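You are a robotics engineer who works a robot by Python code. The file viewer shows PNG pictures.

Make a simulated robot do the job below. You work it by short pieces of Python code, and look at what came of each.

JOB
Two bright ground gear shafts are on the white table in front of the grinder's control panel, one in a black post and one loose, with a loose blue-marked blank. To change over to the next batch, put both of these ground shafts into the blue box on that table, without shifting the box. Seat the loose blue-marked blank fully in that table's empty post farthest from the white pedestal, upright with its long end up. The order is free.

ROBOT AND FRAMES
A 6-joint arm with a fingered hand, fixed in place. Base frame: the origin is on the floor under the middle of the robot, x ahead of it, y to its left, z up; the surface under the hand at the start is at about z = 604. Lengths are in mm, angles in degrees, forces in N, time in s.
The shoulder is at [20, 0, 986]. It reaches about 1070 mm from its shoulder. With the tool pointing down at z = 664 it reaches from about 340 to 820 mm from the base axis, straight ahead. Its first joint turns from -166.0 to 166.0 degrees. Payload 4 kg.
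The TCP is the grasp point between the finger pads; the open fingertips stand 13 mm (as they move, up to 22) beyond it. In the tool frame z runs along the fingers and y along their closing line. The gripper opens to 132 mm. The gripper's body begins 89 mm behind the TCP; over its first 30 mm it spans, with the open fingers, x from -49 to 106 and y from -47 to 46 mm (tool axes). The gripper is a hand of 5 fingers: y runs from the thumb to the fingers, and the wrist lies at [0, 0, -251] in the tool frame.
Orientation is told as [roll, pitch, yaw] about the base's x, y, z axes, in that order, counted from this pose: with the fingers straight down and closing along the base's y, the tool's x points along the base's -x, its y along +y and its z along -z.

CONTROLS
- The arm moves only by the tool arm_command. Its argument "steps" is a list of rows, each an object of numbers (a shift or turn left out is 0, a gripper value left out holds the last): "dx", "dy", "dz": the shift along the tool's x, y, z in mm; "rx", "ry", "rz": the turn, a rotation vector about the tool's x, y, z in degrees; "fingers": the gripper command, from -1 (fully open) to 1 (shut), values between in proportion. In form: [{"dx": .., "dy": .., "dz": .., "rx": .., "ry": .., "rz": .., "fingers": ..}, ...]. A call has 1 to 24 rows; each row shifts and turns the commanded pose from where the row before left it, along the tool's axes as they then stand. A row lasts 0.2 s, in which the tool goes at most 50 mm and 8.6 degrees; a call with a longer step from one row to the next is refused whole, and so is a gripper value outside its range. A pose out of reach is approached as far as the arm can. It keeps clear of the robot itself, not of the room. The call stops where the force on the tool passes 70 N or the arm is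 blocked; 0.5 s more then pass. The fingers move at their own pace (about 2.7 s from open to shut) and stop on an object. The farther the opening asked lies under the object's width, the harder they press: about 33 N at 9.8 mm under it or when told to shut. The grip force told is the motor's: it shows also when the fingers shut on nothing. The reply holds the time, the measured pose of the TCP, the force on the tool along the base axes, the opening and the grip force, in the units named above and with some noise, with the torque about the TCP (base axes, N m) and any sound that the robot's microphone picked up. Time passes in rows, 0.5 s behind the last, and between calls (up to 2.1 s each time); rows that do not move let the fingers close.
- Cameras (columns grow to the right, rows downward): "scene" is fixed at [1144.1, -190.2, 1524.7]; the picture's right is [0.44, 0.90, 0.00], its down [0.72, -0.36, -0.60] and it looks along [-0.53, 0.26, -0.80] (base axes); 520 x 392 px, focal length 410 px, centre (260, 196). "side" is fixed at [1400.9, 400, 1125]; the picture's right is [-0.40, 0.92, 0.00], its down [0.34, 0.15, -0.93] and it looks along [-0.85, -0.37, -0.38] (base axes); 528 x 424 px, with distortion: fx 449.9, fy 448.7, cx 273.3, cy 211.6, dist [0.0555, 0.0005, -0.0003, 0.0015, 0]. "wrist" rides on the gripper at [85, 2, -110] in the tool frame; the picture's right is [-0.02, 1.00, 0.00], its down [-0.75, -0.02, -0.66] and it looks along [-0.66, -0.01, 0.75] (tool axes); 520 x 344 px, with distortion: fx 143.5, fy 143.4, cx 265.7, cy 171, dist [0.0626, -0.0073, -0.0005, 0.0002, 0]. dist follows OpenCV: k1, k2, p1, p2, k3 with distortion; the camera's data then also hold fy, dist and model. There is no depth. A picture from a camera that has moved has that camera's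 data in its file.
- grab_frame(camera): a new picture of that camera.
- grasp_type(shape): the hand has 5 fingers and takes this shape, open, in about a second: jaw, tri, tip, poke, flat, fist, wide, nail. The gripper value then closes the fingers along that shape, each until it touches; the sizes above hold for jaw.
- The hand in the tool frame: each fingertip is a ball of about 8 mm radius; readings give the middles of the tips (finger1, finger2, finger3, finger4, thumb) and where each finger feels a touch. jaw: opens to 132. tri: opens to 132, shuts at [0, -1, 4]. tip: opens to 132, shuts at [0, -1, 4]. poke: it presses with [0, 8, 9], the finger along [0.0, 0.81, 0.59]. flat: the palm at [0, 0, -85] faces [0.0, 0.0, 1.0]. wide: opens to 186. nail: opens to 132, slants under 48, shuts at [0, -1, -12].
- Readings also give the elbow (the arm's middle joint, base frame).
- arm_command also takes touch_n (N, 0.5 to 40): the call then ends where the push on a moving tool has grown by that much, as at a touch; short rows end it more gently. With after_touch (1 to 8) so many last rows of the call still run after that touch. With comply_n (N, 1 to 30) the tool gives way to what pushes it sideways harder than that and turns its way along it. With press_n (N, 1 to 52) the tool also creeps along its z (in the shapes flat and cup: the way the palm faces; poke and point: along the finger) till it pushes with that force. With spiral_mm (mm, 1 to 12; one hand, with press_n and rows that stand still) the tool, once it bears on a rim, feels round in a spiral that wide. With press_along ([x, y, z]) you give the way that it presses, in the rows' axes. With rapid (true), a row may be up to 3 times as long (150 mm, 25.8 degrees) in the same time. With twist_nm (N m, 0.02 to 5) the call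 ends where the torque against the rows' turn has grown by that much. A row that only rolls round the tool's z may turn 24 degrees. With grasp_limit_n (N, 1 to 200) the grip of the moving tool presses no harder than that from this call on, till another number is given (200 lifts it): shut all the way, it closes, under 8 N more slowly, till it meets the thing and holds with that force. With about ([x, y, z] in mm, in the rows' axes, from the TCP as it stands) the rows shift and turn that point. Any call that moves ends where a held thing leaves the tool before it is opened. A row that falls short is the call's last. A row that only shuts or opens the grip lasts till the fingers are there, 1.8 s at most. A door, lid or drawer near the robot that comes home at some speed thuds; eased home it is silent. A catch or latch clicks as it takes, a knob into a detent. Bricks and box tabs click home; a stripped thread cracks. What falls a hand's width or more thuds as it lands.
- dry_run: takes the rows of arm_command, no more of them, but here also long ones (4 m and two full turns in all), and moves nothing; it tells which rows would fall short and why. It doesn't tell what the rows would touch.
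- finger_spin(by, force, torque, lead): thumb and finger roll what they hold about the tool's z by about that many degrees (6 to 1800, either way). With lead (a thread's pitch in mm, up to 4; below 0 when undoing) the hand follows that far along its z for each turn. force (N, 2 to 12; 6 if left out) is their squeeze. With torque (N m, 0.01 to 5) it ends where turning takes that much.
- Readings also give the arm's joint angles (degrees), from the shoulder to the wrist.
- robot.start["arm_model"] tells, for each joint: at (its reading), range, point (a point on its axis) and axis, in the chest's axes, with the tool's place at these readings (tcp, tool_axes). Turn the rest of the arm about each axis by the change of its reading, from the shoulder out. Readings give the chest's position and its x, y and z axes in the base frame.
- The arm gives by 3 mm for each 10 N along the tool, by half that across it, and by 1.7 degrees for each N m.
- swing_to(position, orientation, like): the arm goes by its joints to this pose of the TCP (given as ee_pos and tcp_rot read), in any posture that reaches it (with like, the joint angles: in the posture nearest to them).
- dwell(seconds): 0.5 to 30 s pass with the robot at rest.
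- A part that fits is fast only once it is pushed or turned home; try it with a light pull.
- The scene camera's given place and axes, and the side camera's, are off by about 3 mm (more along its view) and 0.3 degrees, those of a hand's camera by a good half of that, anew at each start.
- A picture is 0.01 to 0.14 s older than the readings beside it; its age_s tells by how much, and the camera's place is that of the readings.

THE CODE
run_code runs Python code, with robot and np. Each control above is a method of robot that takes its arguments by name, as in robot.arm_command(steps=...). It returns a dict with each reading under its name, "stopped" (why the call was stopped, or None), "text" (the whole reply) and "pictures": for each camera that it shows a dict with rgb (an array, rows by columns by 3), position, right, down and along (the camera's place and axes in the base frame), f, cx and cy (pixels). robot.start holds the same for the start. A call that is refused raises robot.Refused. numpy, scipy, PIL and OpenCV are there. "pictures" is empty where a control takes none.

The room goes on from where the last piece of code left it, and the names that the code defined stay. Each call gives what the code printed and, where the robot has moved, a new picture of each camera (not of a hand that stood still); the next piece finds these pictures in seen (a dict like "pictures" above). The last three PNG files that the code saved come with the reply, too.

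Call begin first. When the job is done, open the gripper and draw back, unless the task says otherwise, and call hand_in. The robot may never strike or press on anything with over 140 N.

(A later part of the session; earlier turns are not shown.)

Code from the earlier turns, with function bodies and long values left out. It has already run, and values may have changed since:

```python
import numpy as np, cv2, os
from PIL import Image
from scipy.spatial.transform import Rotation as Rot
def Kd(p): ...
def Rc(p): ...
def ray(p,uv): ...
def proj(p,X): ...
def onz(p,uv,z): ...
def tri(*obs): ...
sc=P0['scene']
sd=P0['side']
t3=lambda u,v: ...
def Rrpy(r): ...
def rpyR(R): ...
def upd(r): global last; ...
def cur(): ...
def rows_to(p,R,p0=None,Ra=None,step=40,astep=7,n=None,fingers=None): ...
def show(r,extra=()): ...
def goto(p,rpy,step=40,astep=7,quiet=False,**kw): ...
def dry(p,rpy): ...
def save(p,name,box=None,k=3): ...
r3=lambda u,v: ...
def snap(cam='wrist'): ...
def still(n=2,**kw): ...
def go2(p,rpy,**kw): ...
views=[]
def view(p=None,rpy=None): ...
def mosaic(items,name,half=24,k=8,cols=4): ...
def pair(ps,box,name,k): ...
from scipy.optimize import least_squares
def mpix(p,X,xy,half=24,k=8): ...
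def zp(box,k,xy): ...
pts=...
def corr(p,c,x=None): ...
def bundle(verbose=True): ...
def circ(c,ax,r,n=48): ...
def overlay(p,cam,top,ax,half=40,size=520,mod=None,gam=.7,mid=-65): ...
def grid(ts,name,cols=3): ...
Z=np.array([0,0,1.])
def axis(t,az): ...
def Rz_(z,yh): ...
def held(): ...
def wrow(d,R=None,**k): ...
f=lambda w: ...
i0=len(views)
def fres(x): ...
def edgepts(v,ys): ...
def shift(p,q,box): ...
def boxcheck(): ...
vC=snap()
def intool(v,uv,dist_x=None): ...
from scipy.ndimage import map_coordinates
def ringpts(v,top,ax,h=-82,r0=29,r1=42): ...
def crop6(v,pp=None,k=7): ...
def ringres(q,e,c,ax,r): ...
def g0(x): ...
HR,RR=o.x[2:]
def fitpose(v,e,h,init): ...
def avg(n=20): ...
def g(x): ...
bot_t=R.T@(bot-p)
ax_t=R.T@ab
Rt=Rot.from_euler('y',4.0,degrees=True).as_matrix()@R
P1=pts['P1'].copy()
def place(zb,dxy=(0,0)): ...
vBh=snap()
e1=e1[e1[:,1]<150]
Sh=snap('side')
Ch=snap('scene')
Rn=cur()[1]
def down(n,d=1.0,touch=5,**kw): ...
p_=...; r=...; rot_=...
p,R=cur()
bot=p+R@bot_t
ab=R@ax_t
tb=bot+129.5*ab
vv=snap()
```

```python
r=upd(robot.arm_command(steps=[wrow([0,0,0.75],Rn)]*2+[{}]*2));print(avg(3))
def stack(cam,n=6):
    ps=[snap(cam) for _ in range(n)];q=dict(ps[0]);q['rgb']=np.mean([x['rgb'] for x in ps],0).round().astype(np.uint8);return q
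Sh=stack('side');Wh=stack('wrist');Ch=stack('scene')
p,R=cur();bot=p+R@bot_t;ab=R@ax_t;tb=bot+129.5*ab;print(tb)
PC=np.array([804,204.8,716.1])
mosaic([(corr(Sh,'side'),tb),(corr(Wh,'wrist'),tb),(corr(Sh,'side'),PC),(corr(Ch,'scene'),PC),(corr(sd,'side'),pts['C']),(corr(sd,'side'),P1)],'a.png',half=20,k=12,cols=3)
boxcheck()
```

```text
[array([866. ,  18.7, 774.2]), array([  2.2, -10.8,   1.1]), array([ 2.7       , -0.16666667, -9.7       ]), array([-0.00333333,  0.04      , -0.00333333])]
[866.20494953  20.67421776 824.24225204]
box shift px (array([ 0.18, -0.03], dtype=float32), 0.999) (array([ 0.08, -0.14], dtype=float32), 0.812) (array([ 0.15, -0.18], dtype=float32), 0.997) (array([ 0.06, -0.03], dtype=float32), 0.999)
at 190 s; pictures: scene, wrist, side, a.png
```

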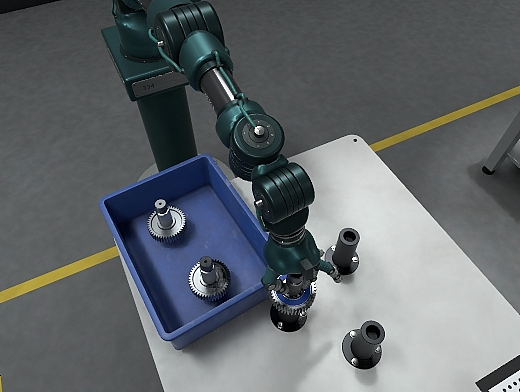

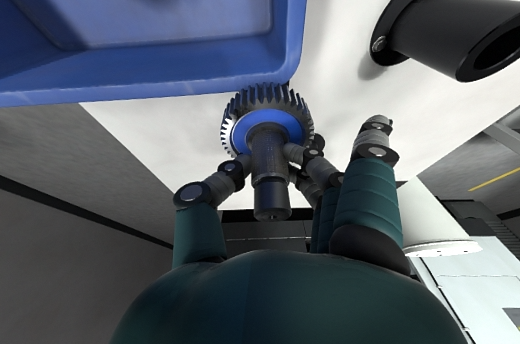

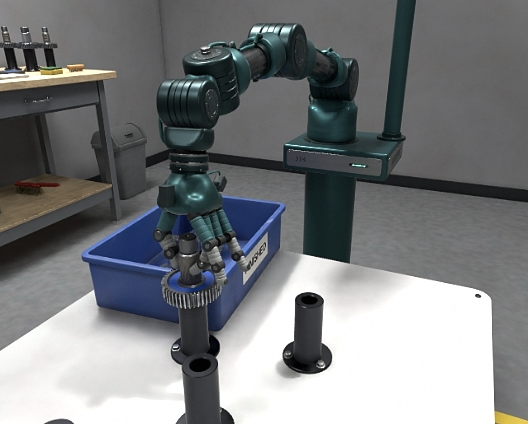

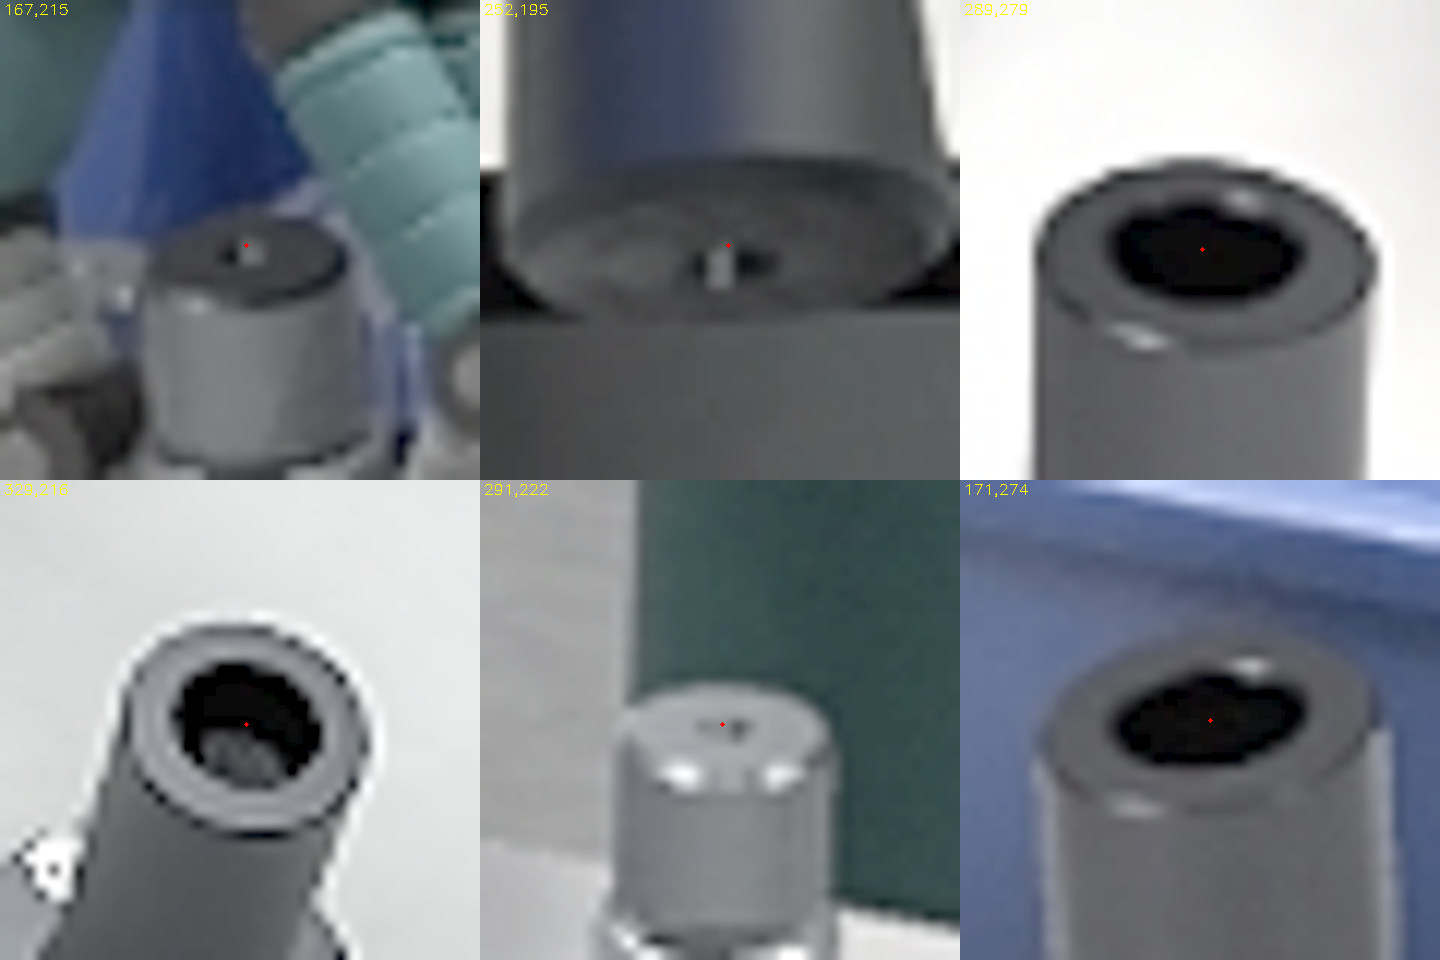

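```python
print('top now',tri((corr(Sh,'side'),zp((167,215),12,(246,256))),(corr(Wh,'wrist'),zp((252,195),12,(245,266)))))
print('C post top',tri((corr(Sh,'side'),zp((289,279),12,(1206-960,253))),(corr(Ch,'scene'),zp((329,216),12,(247,727-480)))))
vs=[corr(v,'wrist') for v in views[i0:i0+6]+[vBh,vv,Wh,vC]]
E=[edgepts(v,np.arange(-70,-12,3)) for v in vs];print([len(e) for e in E])
for zz in (716,718,720,722,724):
    o_=[]
    for v,e in zip(vs,E):
        if len(e)<4: continue
        X=np.array([onz(v,q,zz) for q in e]);c=np.polyfit(X[:,1]-16,X[:,0],1);o_.append(round(float(c[1]),1))
    print(zz,o_,np.std(o_).round(2))
# side camera: outer top edge and lower edge of the lip
a=np.array(Image.fromarray(sd['rgb']).crop((140,255,240,305)).resize((1500,750),Image.BICUBIC)).copy();q=corr(sd,'side')
for (x0,z0,col) in [(823,721,(255,0,0)),(823,713,(0,255,0)),(811,721,(255,255,0))]:
    for y in np.arange(-80,30,5):
        w=proj(q,[x0-0.09*(y-16),y,z0]);cv2.circle(a,(int((w[0]-140+.5)*15),int((w[1]-255+.5)*15)),2,col,-1)
Image.fromarray(a).save('a.png')
a=np.array(Image.fromarray(sc['rgb']).crop((240,250,320,320)).resize((1200,1050),Image.BICUBIC)).copy();q=corr(sc,'scene')
for (x0,z0,col) in [(823,721,(255,0,0)),(823,713,(0,255,0)),(811,721,(255,255,0))]:
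    for y in np.arange(-50,30,5):
        w=proj(q,[x0-0.09*(y-16),y,z0]);cv2.circle(a,(int((w[0]-240+.5)*15),int((w[1]-250+.5)*15)),2,col,-1)
for w in proj(q,circ(P1+[0,0,3],Z,48,90)): cv2.circle(a,(int((w[0]-240+.5)*15),int((w[1]-250+.5)*15)),2,(255,0,255),-1)
Image.fromarray(a).save('b.png')
```

```text
top now (array([868.4,  21.3, 824.1]), [0.8, 0.8])
C post top (array([804.2, 205.2, 715.5]), [0.4, 0.4])
[20, 20, 20, 20, 20, 20, 19, 18, 18, 5]
716 [826.1, 826.9, 825.8, 829.0, 827.7, 826.2, 825.7, 826.4, 826.6, 829.6] 1.28
718 [825.4, 825.9, 825.1, 827.5, 826.7, 825.2, 825.0, 825.5, 825.8, 827.8] 0.95
720 [824.7, 824.9, 824.4, 825.9, 825.7, 824.2, 824.2, 824.7, 825.0, 826.1] 0.66
722 [824.1, 823.8, 823.7, 824.4, 824.7, 823.2, 823.5, 823.8, 824.1, 824.3] 0.42
724 [823.4, 822.8, 823.0, 822.9, 823.6, 822.2, 822.8, 823.0, 823.3, 822.6] 0.39
at 190 s; pictures: a.png, b.png
```

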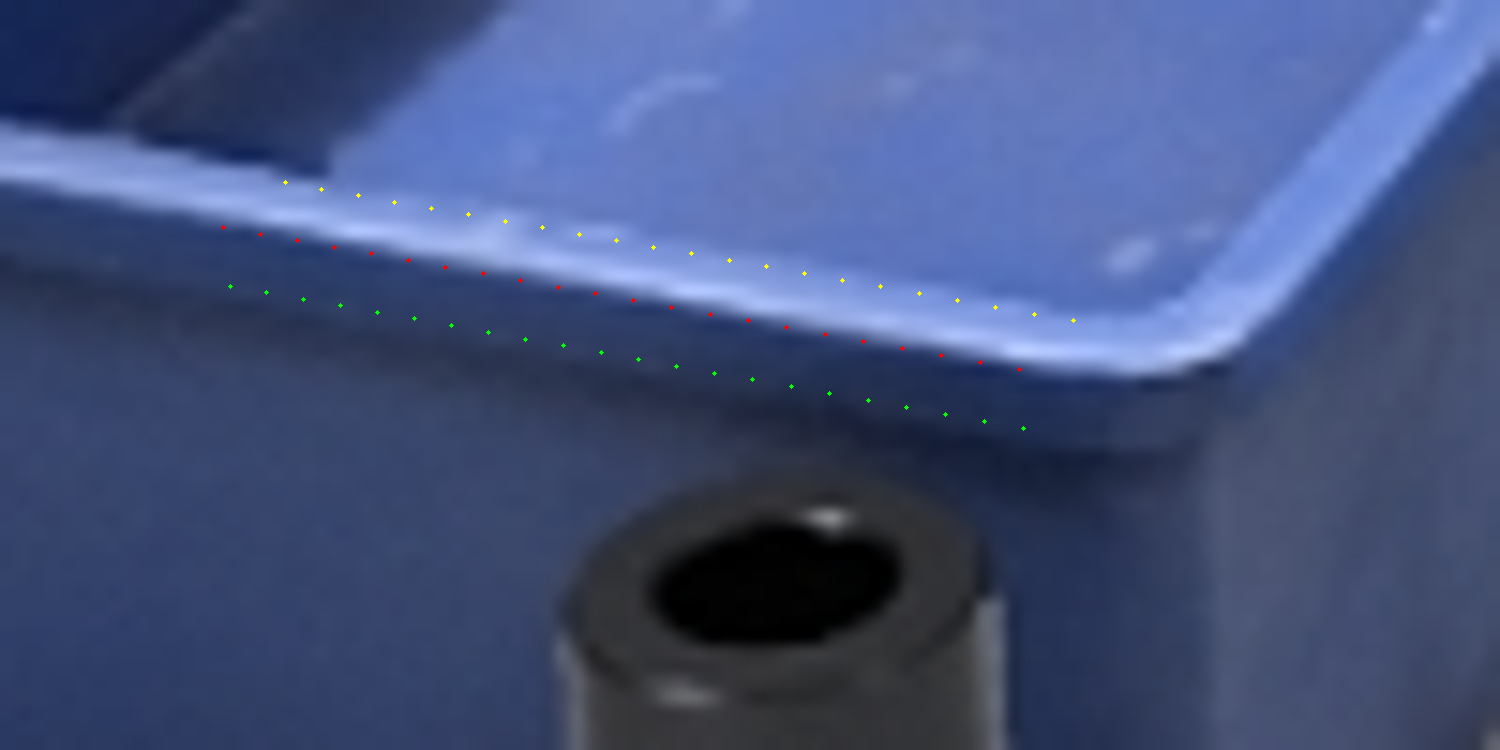

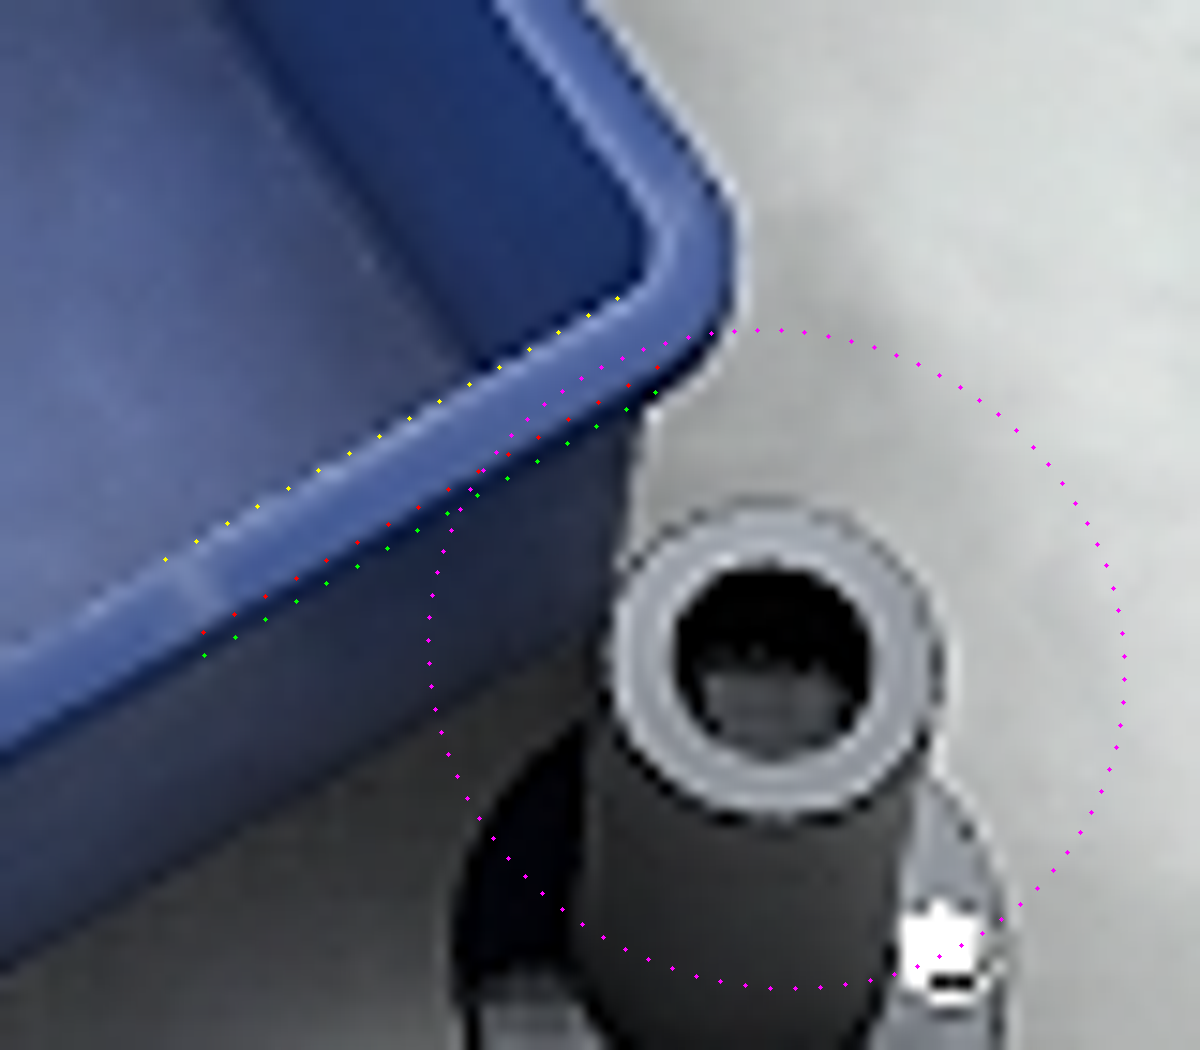

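```python
def st(d,n=1,lab=''):
    r=upd(robot.arm_command(steps=[wrow(np.array(d)/n,Rn)]*n+[{}]*2))
    p_,rot_,F_,M_=avg(3);print(lab,p_.round(1),rot_.round(1),'F',F_.round(1),'M',M_.round(2));return p_,F_,M_
for i in range(5):
    p_,F_,M_=st([0,0,1.5],2,'up')
    if F_[2]<-15.3 and p_[2]>776.5: break
for i in range(8):
    p_,F_,M_=st([1,0.1,0],1,'out')
    if F_[0]<-2.5: break
for i in range(9):
    p_,F_,M_=st([0,0,-1.5],2,'down')
    if F_[2]>-9: break
vv=snap();save(vv,'b.png',(210,60,330,130),12);boxcheck()
```

```text
up [865.6  18.6 774.7] [  2.2 -10.7   1.1] F [  0.4  -0.2 -12.5] M [-0.01  0.03 -0.04]
up [865.9  18.7 774.7] [  2.2 -10.7   1.1] F [ -0.4  -0.2 -14.4] M [-0.02  0.04 -0.01]
up [868.4  19.  776.7] [  2.2 -10.8   1.1] F [  0.   -0.2 -15.8] M [-0.03  0.01  0.02]
out [868.9  19.1 776.6] [  2.2 -10.8   1.1] F [ -0.1  -0.1 -15.5] M [-0.01  0.01  0.  ]
out [868.2  20.6 776. ] [  2.2 -10.8   1.1] F [ -0.2  -0.5 -15.9] M [-0.06 -0.02 -0.02]
out [868.3  19.8 777.4] [  2.  -10.8   1.3] F [ -0.2   0.4 -15.7] M [-0.03  0.    0.01]
out [868.7  20.1 776.3] [  1.9 -10.9   1.2] F [ -1.   -0.2 -16.4] M [-0.02  0.01  0.02]
out [869.5  20.6 777.5] [  1.8 -10.9   1.3] F [ -1.4  -0.6 -16.6] M [-0.12  0.04  0.02]
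out [870.   21.  777.6] [  1.8 -10.9   1.3] F [ -1.8  -1.7 -15.5] M [-0.16  0.04  0.02]
out [871.5  21.5 777.7] [  1.8 -10.7   1.4] F [ -2.3  -2.2 -15.9] M [-0.14  0.06  0.03]
out [874.   20.5 777.4] [  1.5 -10.6   1.3] F [ -3.5  -0.1 -15.3] M [-0.01  0.16  0.01]
down [872.8  22.1 775.8] [  1.4 -10.9   1.4] F [ -3.1  -1.3 -15.1] M [-0.08  0.12  0.01]
down [871.6  20.7 773.2] [  1.4 -10.9   1.4] F [ -3.1  -1.2 -15. ] M [-0.07  0.13  0.01]
down [872.5  19.7 772.9] [  1.5 -10.8   1.3] F [ -1.8   0.9 -13.8] M [ 0.01  0.14 -0.04]
down [872.6  20.5 772.9] [  1.6 -10.8   1.3] F [ -1.7  -1.5 -12.3] M [-0.07  0.15 -0.01]
down [873.7  21.9 773.5] [  1.5 -10.8   1.4] F [ -3.2  -2.7 -10.6] M [-0.09  0.14  0.02]
down [874.   21.4 773.3] [  1.6 -10.8   1.3] F [-5.7 -1.4 -7.4] M [-0.01  0.14  0.03]
box shift px (array([ 0.15, -0.06], dtype=float32), 0.999) (array([-0.09, -0.05], dtype=float32), 0.817) (array([ 0.11, -0.15], dtype=float32), 0.998) (array([ 0.05, -0.06], dtype=float32), 0.999)
at 220 s; pictures: scene, wrist, side, b.png
```

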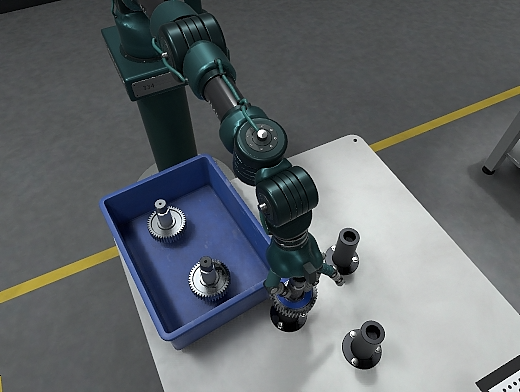

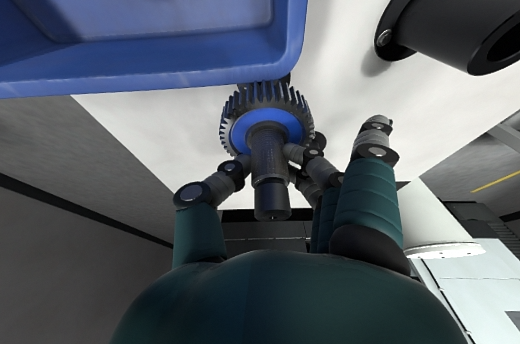

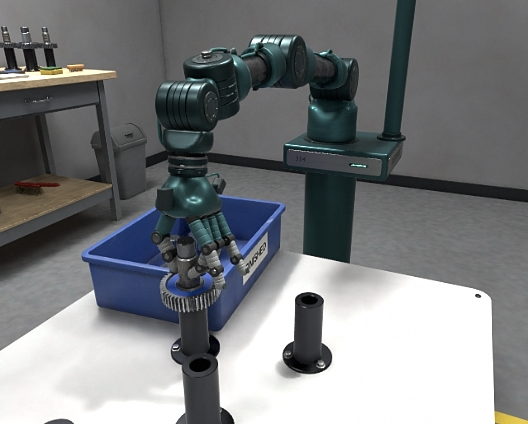

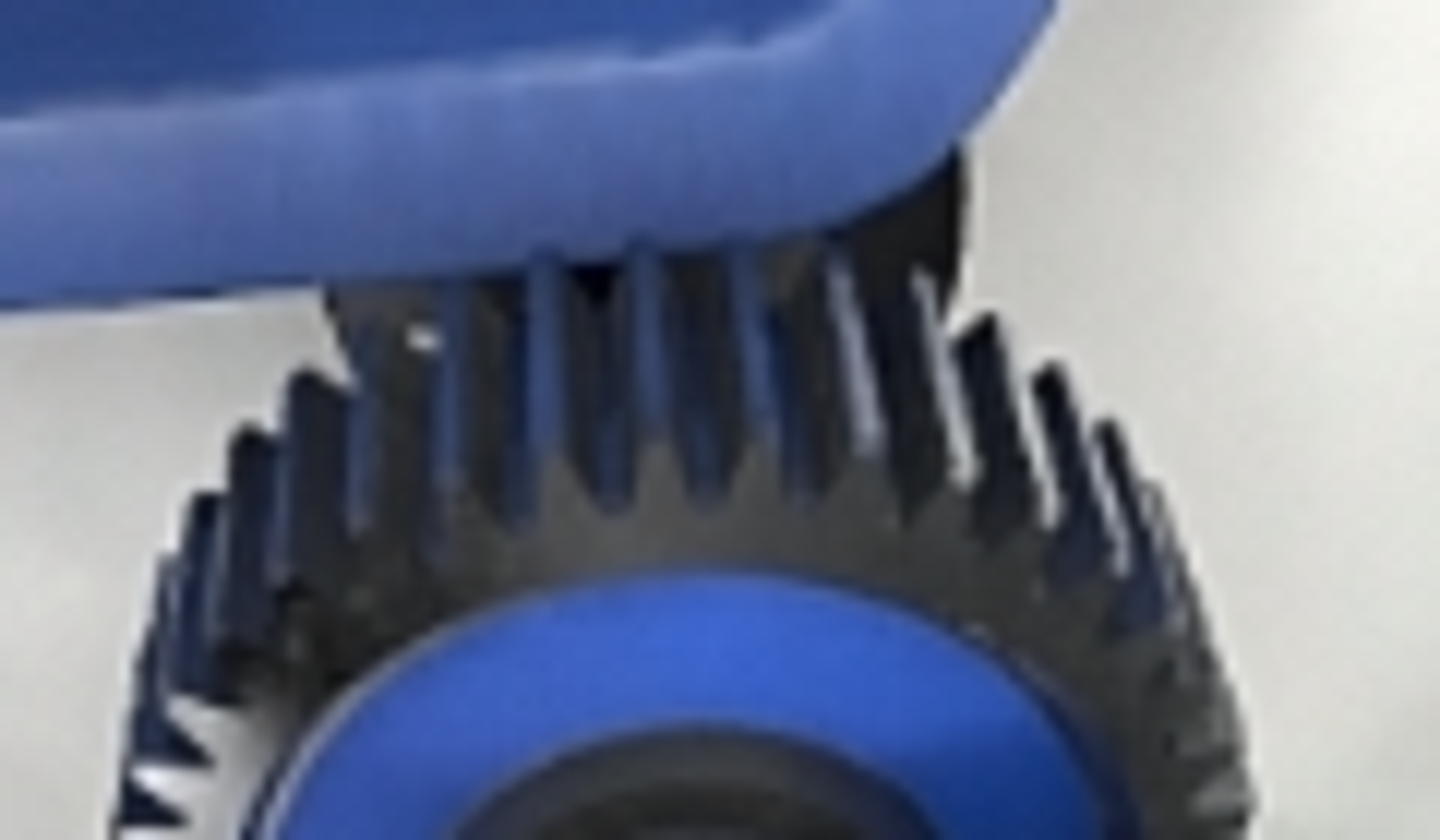

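```python
st([-1,0,-1.5],2)
for w in (20,25,29,34,45,70):
    r=upd(robot.arm_command(steps=[{'fingers':f(w)},{},{}]));print(w,r['width'],r['wrist_force'],r['moment'])
r=upd(robot.dwell(seconds=1.5));show(r)
Sh=stack('side');Wh=stack('wrist');Ch=stack('scene')
seat=P1+[0,0,104.5]
mosaic([(corr(Sh,'side'),seat),(corr(Wh,'wrist'),seat)],'a.png',half=20,k=12,cols=2)
save(Wh,'b.png',(210,60,330,130),12)
grid([overlay(Sh,'side',seat,Z,56,700),overlay(Wh,'wrist',seat,Z,90,700)],'c.png',cols=2);boxcheck()
```

```text
[873.9  21.5 773.2] [  1.4 -10.9   1.3] F [-5.6 -2.3 -5.3] M [-0.04  0.13  0.01]
20 25.8 [1.2, -0.8, -12.6] [-0.04, 0.08, 0.03]
25 26.6 [0.6, 0.8, 1.2] [0.08, 0.03, 0.02]
29 29.4 [1.6, 0.0, 0.7] [0.04, 0.0, -0.01]
34 33.8 [0.5, 0.1, 0.6] [0.01, 0.0, 0.02]
45 45.1 [-1.0, -0.1, 0.1] [-0.03, -0.01, 0.0]
70 68.4 [-1.0, 0.2, -0.3] [0.02, 0.01, 0.02]
{'time': 232.9, 'ee_pos': [873.2, 21.1, 772.2], 'tcp_rot': [1.5, -10.8, 1.4], 'wrist_force': [0.0, -0.1, 1.5], 'moment': [-0.04, -0.04, -0.01], 'width': 68.4, 'grasp_force': 0.2, 'stopped': None}
box shift px (array([ 0.13, -0.05], dtype=float32), 0.999) (array([ 0.13, -0.31], dtype=float32), 0.766) (array([ 0.1 , -0.14], dtype=float32), 0.998) (array([ 0.05, -0.06], dtype=float32), 0.999)
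at 233 s; pictures: scene, wrist, side, a.png, b.png, c.png
```

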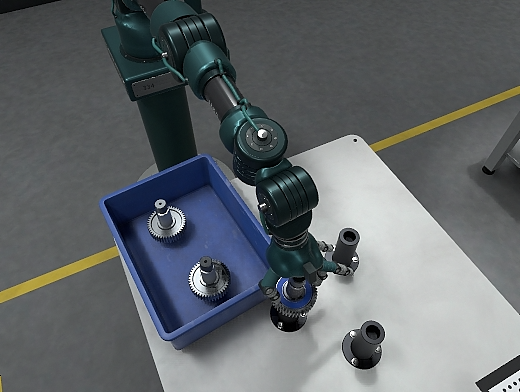

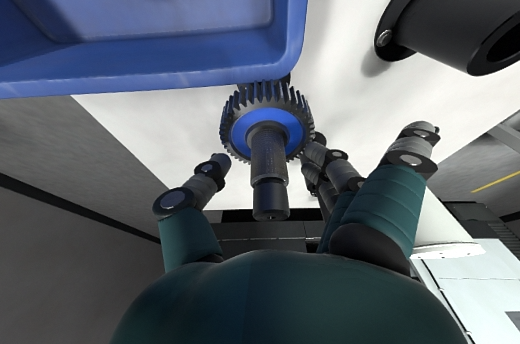

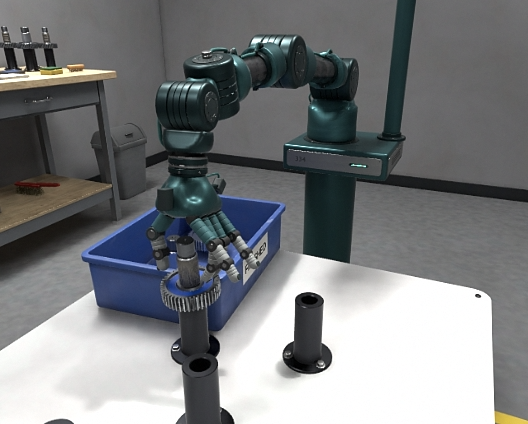

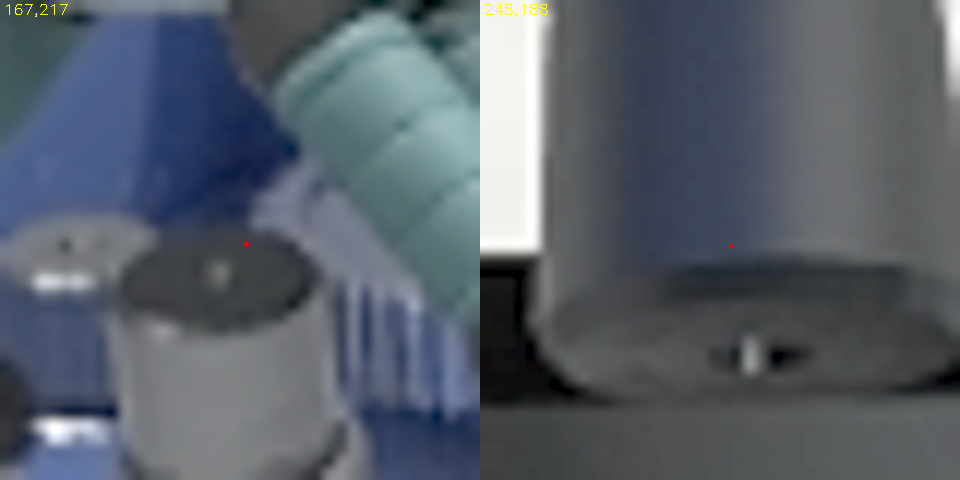

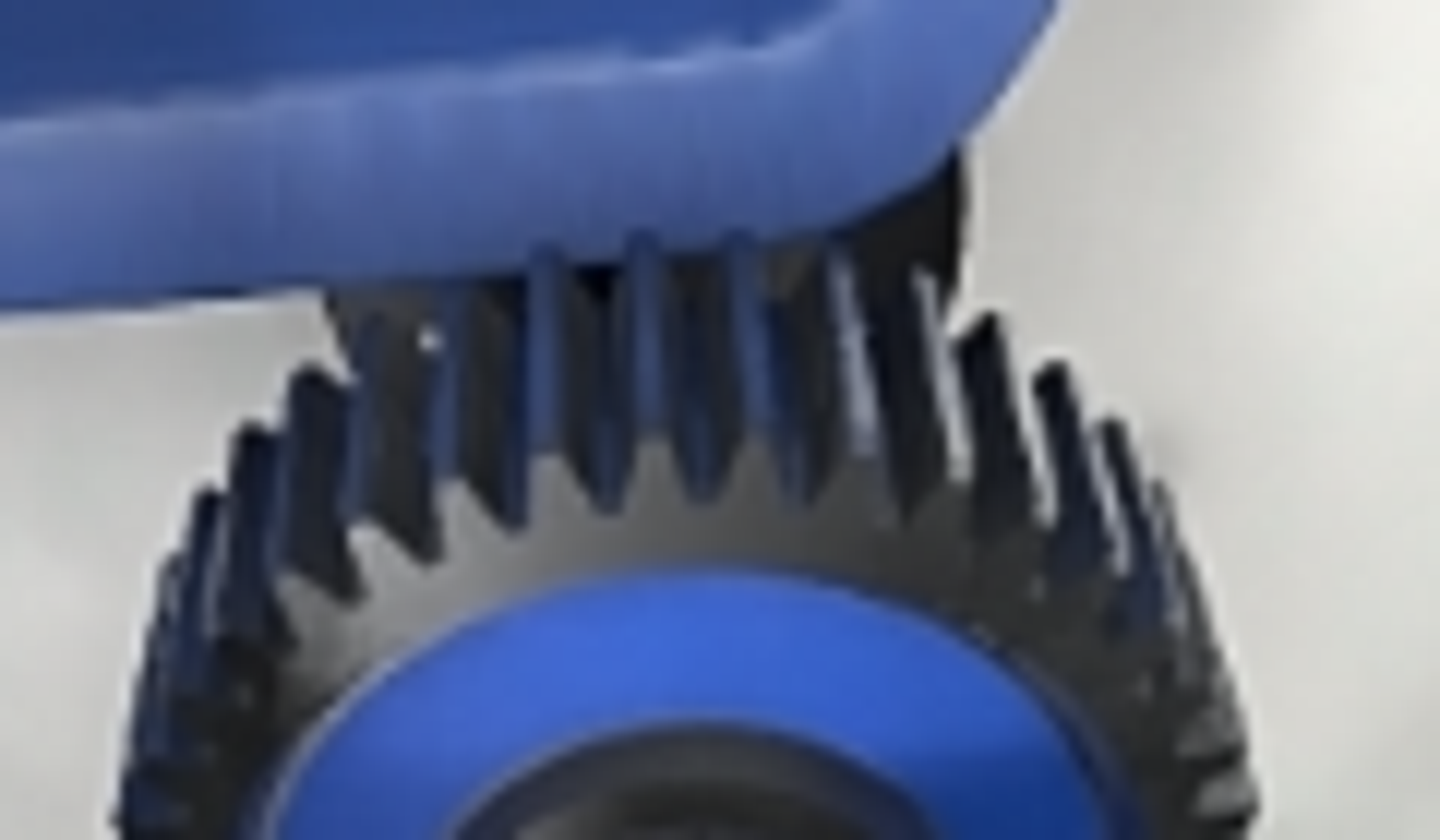

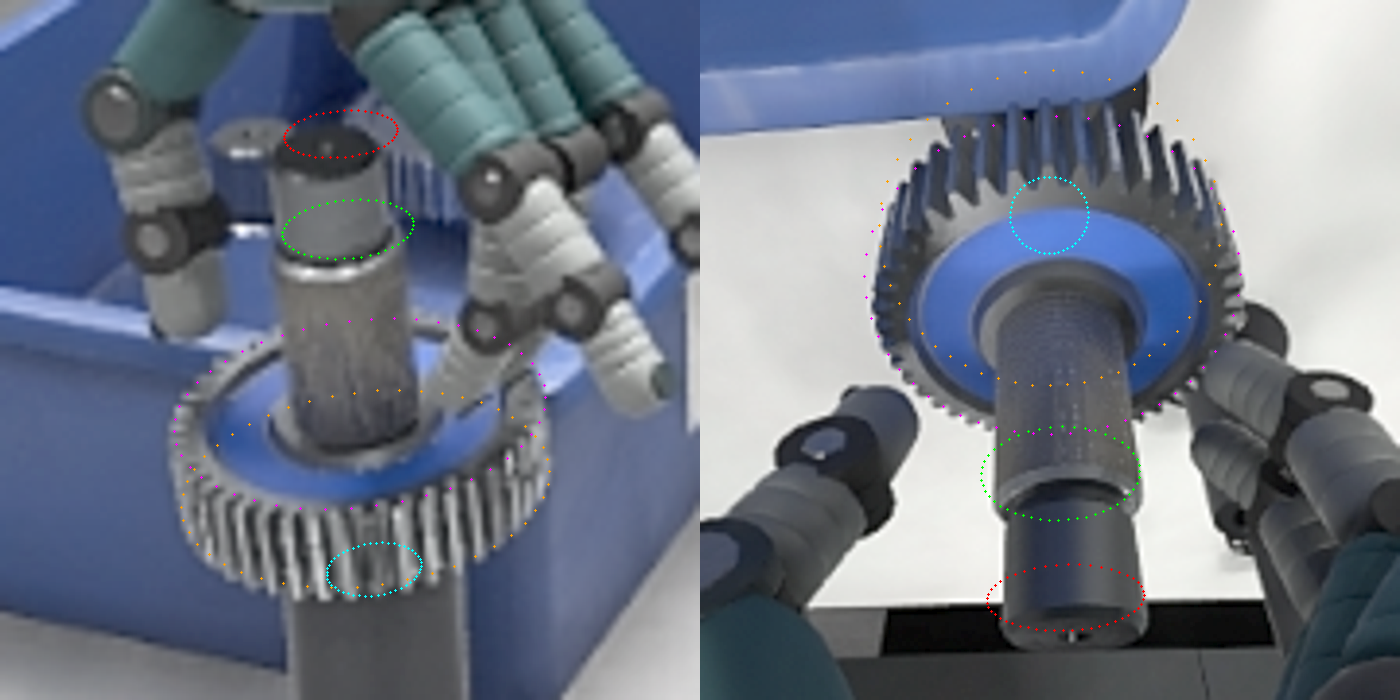

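```python
hs=zp((167,217),12,(218,277));hw=zp((248,188),12,(272,356))
T,_=tri((corr(Sh,'side'),hs),(corr(Wh,'wrist'),hw));print(T,_)
a0=np.array([.08,0,1]);a0/=np.linalg.norm(a0)
e=ringpts(Wh,T,a0)
def fit2(W,S,e,hw,hs,T):
    q=corr(W,'wrist');qs=corr(S,'side')
    def g(x):
        a=np.array([x[3],x[4],1]);a/=np.linalg.norm(a)
        return np.r_[ringres(q,e,x[:3]+HR*a,a,RR)/.6,(proj(q,x[:3])-hw)/.3,(proj(qs,x[:3])-hs)/.3]
    o=least_squares(g,[*T,0.05,0],loss='soft_l1');x=o.x;a=np.array([x[3],x[4],1]);a/=np.linalg.norm(a)
    gb=x[:3]-103.5*a
    print('top',x[:3].round(1),'lean',np.degrees(x[3:5]).round(2),'gear underside centre',gb.round(1),'near edge',(gb-48*np.array([a[2],0,-a[0]])).round(1),'bottom',(x[:3]-129.5*a).round(1))
    return x[:3],a
T,aT=fit2(Wh,Sh,e,hw,hs,T)
grid([overlay(Sh,'side',T,aT,56,700),overlay(Wh,'wrist',T,aT,90,700)],'c.png',cols=2)
```

```text
[877.5  22.5 822. ] [1.1, 1.1]
top [878.5  22.1 822.4] lean [5.66 0.28] gear underside centre [868.4  21.6 719.4] near edge [820.6  21.6 724.1] bottom [865.8  21.4 693.5]
at 233 s; pictures: c.png
```

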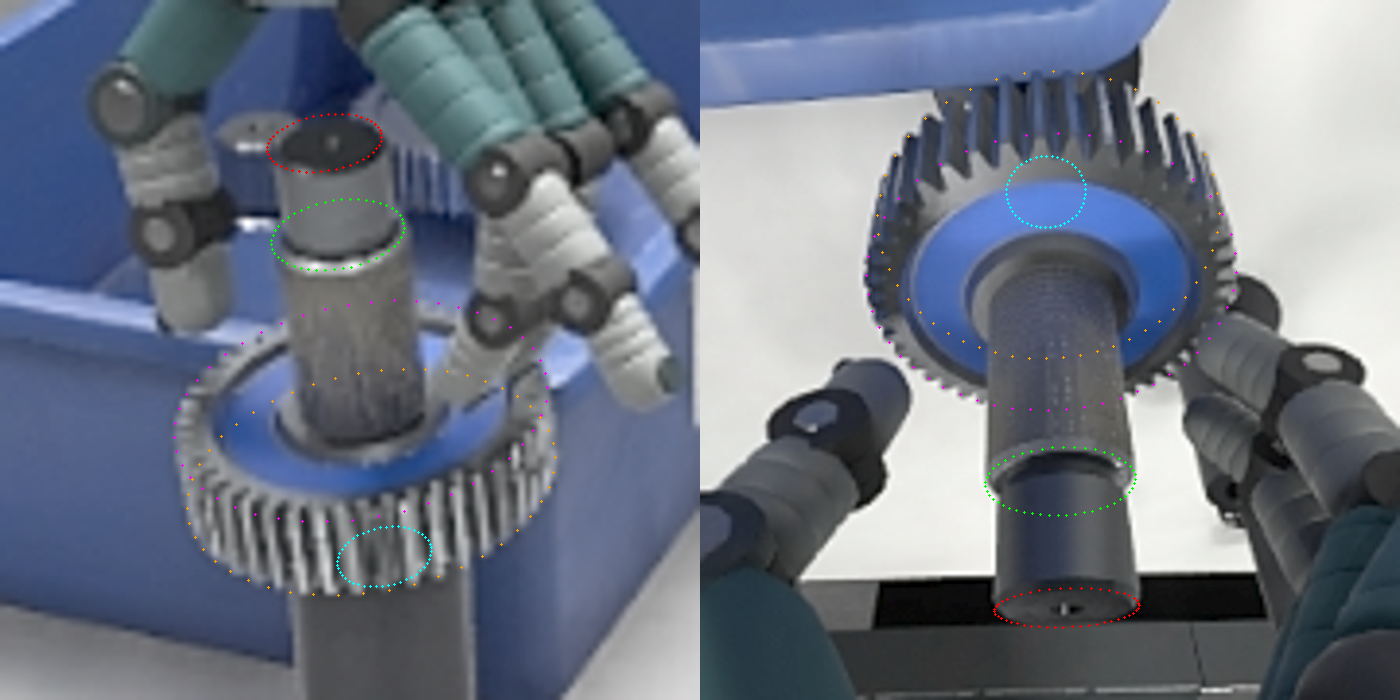

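```python
W0=Wh
def topshift(W): return shift(W0,W,(250,185,292,224))[0]
a_t=cur()[1].T@aT
def rrow(deg): v=a_t*deg;return dict(rx=float(v[0]),ry=float(v[1]),rz=float(v[2]))
for i in range(6):
    r=upd(robot.arm_command(steps=[{'fingers':f(36)},{},{'fingers':f(18)},{},{}]));F0=r['wrist_force'];w=r['width']
    r=upd(robot.arm_command(steps=[rrow(1.5)]*4+[{},{}],twist_nm=0.8));F1,M1,s1=r['wrist_force'],r['moment'],r['stopped']
    r=upd(robot.arm_command(steps=[{'fingers':f(27)},{},{'fingers':f(34)},{},{'fingers':f(50)},{}]))
    if s1: print('stopped',s1);break
    r=upd(robot.arm_command(steps=[rrow(-3)]*2+[{},{}]))
    W=snap();d=topshift(W);print(i,w,F0,F1,M1,'top px shift',d,r['ee_pos'],r['tcp_rot'])
    if d[1]<-4: break
Wh=stack('wrist');save(Wh,'b.png',(210,60,330,130),12);boxcheck()
```

```text
0 26.9 [2.0, -0.3, 0.3] [-0.4, 1.1, 3.6] [0.04, 0.08, -0.17] top px shift [-1.06  1.84] [872.6, 21.3, 768.7] [1.7, -10.9, 1.1]
1 26.3 [2.4, 0.1, 0.4] [0.7, -0.1, 0.1] [0.04, 0.03, -0.15] top px shift [-1.13  2.16] [874.1, 20.8, 766.9] [1.7, -10.9, 1.3]
2 25.7 [2.4, 0.6, 0.5] [4.2, 0.5, 0.3] [0.04, 0.02, -0.11] top px shift [0.6  1.43] [872.9, 21.9, 768.0] [1.6, -11.0, 1.5]
3 26.6 [2.9, -1.5, 0.0] [1.2, -0.3, 1.7] [0.01, 0.07, -0.13] top px shift [0.84 1.33] [874.7, 21.9, 766.7] [1.6, -11.2, 1.5]
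4 25.8 [3.4, 0.2, -0.3] [0.8, 1.5, -0.5] [0.03, -0.02, -0.18] top px shift [-0.49  1.54] [873.4, 19.0, 766.8] [1.5, -11.0, 1.5]
5 23.8 [2.7, 1.1, 0.2] [1.7, -0.5, 0.3] [0.06, 0.02, -0.13] top px shift [1.43 1.14] [873.9, 20.5, 766.8] [1.5, -11.3, 1.3]
box shift px (array([-0.1 , -0.43], dtype=float32), 0.993) (array([-0.45, -0.48], dtype=float32), 0.762) (array([-1.14, -0.26], dtype=float32), 0.991) (array([-0.61, -0.3 ], dtype=float32), 0.99)
at 279 s; pictures: scene, wrist, side, b.png
```

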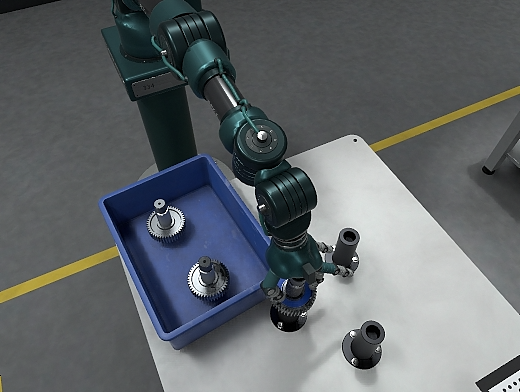

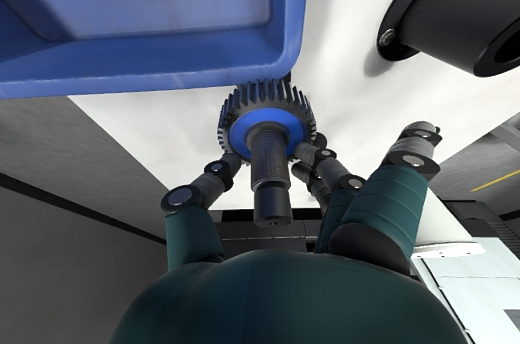

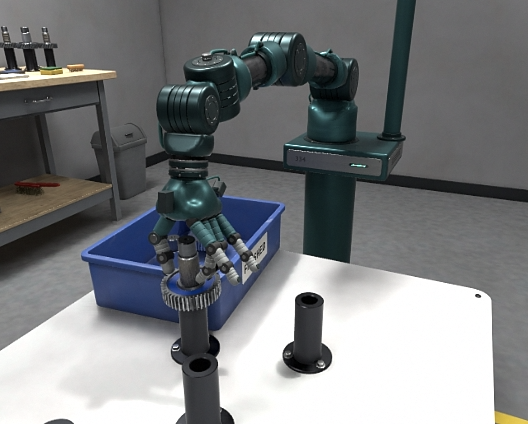

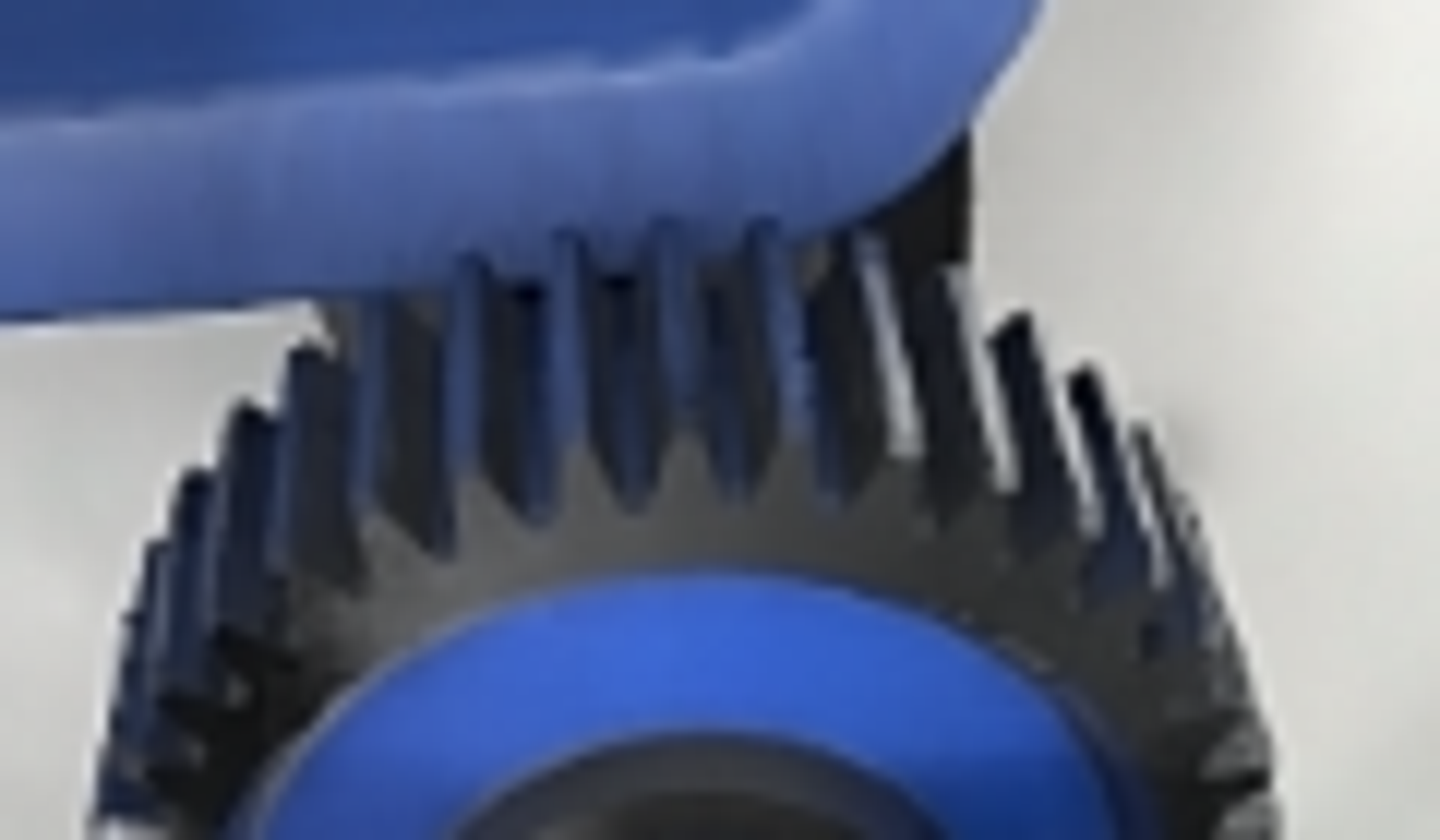

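```python
Sn=stack('side');Cn=stack('scene')
print('fixed refs',shift(sc,Cn,(335,312,392,372)),shift(sc,Cn,(345,128,372,150)),shift(sd,Sn,(465,280,500,315)))
def boxmove(Cn,Sn):
    # edge based: rim silhouettes in the scene camera, before and after
    q=corr(sc,'scene');out={}
    segs={'far(-x)':([437,-30],[453,-250]),'right(-y)':([490,-281],[810,-253]),'left(+y)':([460,16],[640,32]),'near(+x)':([846,-230],[834,-100])}
    for n,(a,b) in segs.items():
        a,b=np.array(a,float),np.array(b,float);t=(b-a)/np.linalg.norm(b-a);nn=np.array([t[1],-t[0]])
        if nn@(a-[635,-120])<0: nn=-nn
        res=[]
        for part in (np.linspace(0,.5,40),np.linspace(.5,1,40)):
            offs=np.arange(-14,14.01,.25);prof=[]
            for im in (sc,Cn):
                I=im['rgb'].astype(float);I=I[...,2]/I[...,2].mean()
                P=np.array([[*(a+(b-a)*u+nn*o_),722] for o_ in offs for u in part]);uv=proj(q,P)
                prof.append(np.gradient(map_coordinates(I,[uv[:,1],uv[:,0]],order=3).reshape(len(offs),-1).mean(1)))
            cs=[np.corrcoef(prof[0][24:-24],prof[1][24+k:len(offs)-24+k])[0,1] for k in range(-23,24)]
            res.append(float((np.argmax(cs)-23)*.25))
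        out[n]=res
    print('outward shift of each side, mm (two halves):',out)
boxmove(Ch,None);boxmove(Cn,Sn)
d=np.abs(Cn['rgb'].astype(float)-sc['rgb']).mean(2)
Image.fromarray(np.clip(d*4,0,255).astype(np.uint8)).crop((80,130,420,392)).resize((1360,1048),Image.BICUBIC).save('a.png')
mosaic([(corr(Sn,'side'),T),(corr(Wh,'wrist'),T)],'b.png',half=20,k=12,cols=2)
```

```text
fixed refs (array([-0.1 , -0.07], dtype=float32), 0.991) (array([-0.02,  0.  ], dtype=float32), 0.987) (array([ 0.01, -0.  ], dtype=float32), 1.0)
outward shift of each side, mm (two halves): {'far(-x)': [0.25, 0.25], 'right(-y)': [0.0, -0.25], 'left(+y)': [0.25, 0.25], 'near(+x)': [-0.25, -0.25]}
outward shift of each side, mm (two halves): {'far(-x)': [1.25, 1.5], 'right(-y)': [1.5, 1.75], 'left(+y)': [-1.0, -1.5], 'near(+x)': [-1.75, -1.5]}
at 279 s; pictures: a.png, b.png
```

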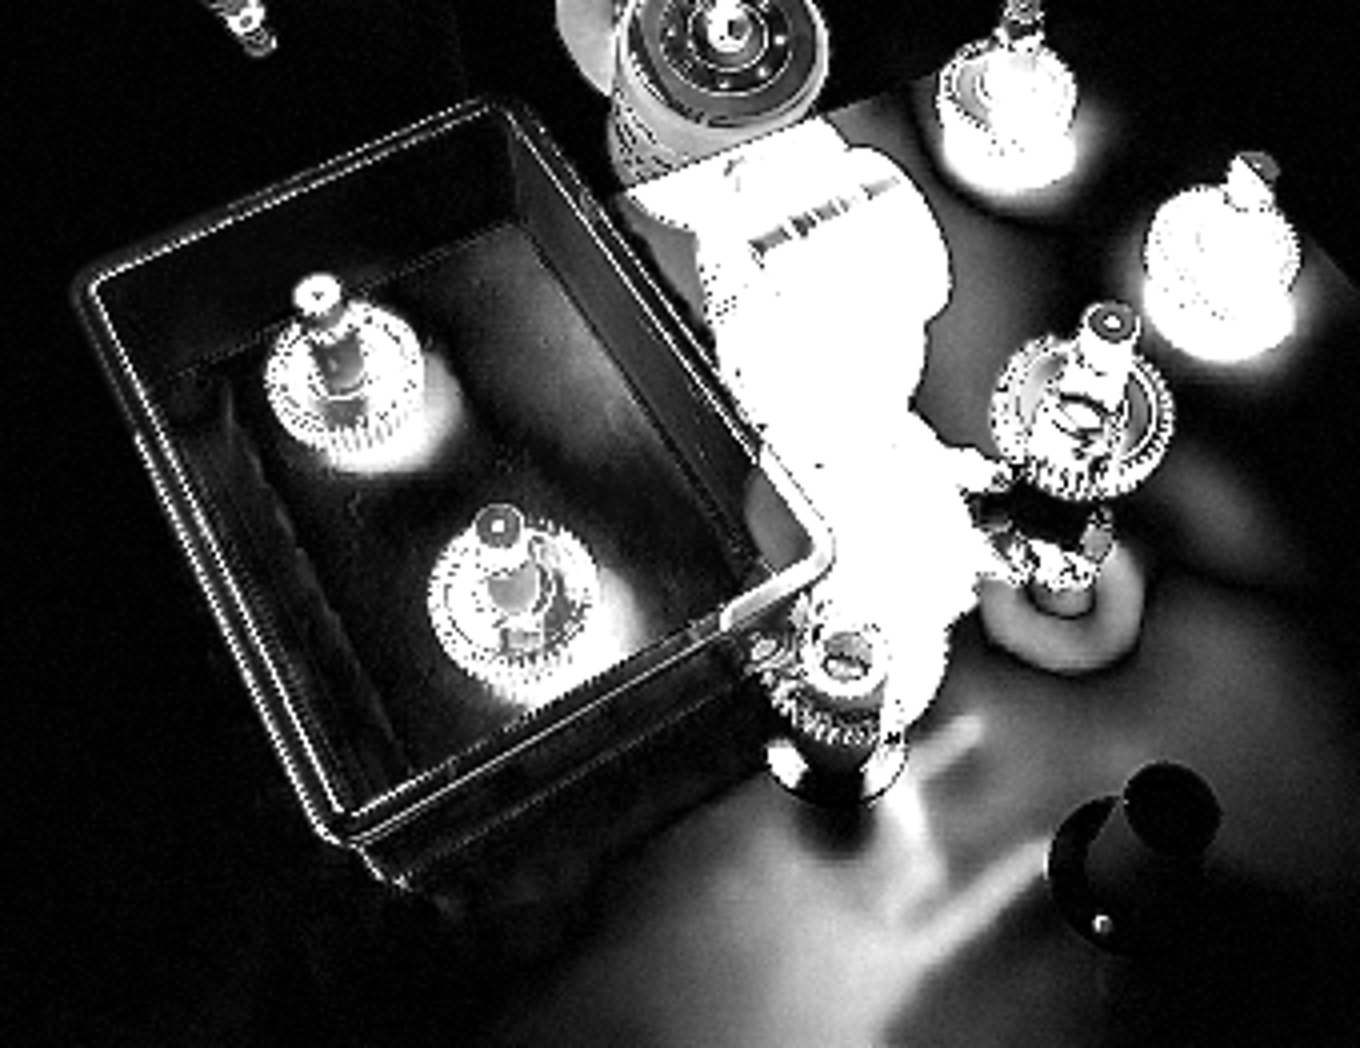

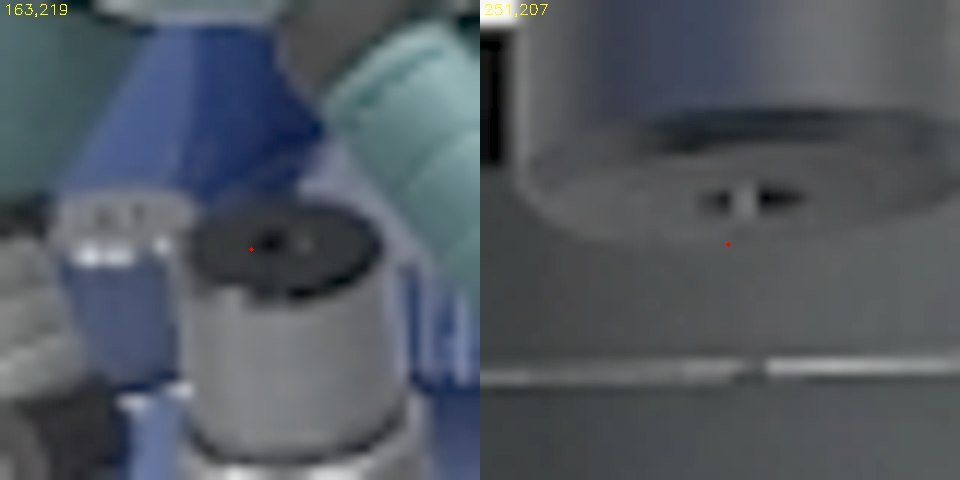

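```python
hs=zp((163,219),12,(286,243));hw=zp((251,207),12,(270,200))
T2,_=tri((corr(Sn,'side'),hs),(corr(Wh,'wrist'),hw));print(T2,_)
a0=np.array([.06,0,1]);a0/=np.linalg.norm(a0)
e=ringpts(Wh,T2,a0);T2,aT2=fit2(Wh,Sn,e,hw,hs,T2)
grid([overlay(Sn,'side',T2,aT2,56,700),overlay(Wh,'wrist',T2,aT2,90,700)],'c.png',cols=2)
print(still(2)['text'])
r=upd(robot.dwell(seconds=10));boxmove(stack('scene'),None)
```

```text
[873.2  23.5 821.3] [0.4, 0.4]
top [877.2  23.5 820.4] lean [5.33 1.22] gear underside centre [867.6  21.3 717.3] near edge [819.8  21.3 721.8] bottom [865.2  20.8 691.4]
time: 279.0
ee_pos: [873.9, 20.4, 766.7]
tcp_rot: [1.5, -11.3, 1.3]
wrist_force: [0.4, 1.3, -0.4]
mean force: [-0.13, 0.43, 0.38]
moment: [0.0, 0.01, 0.02]
width: 49.2
grasp_force: 0.2
shape: tri
fingertips: [[35.0, 103.2, -12.3], [12.4, 33.2, 5.5], [-11.6, 33.3, 5.4], [-34.9, 102.3, -12.6], [0.2, -34.1, 2.4]]
joint angles: [-0.5, 74.8, 0.0, 30.0, -4.0, 63.9, -87.3]
elbow: [468.4, 4.2, 1064.3]
joints allow a turn about the tool's z of: [260.0, -80.0]
chest position: [-0.9, 0.0, 986.0]
chest axes: [[1.0, 0.0, 0.0], [0.0, 1.0, 0.0], [0.0, 0.0, 1.0]]
outward shift of each side, mm (two halves): {'far(-x)': [1.25, 1.5], 'right(-y)': [1.5, 1.75], 'left(+y)': [-1.0, -1.5], 'near(+x)': [-1.75, -1.5]}
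at 289 s; pictures: scene, wrist, side, c.png
```

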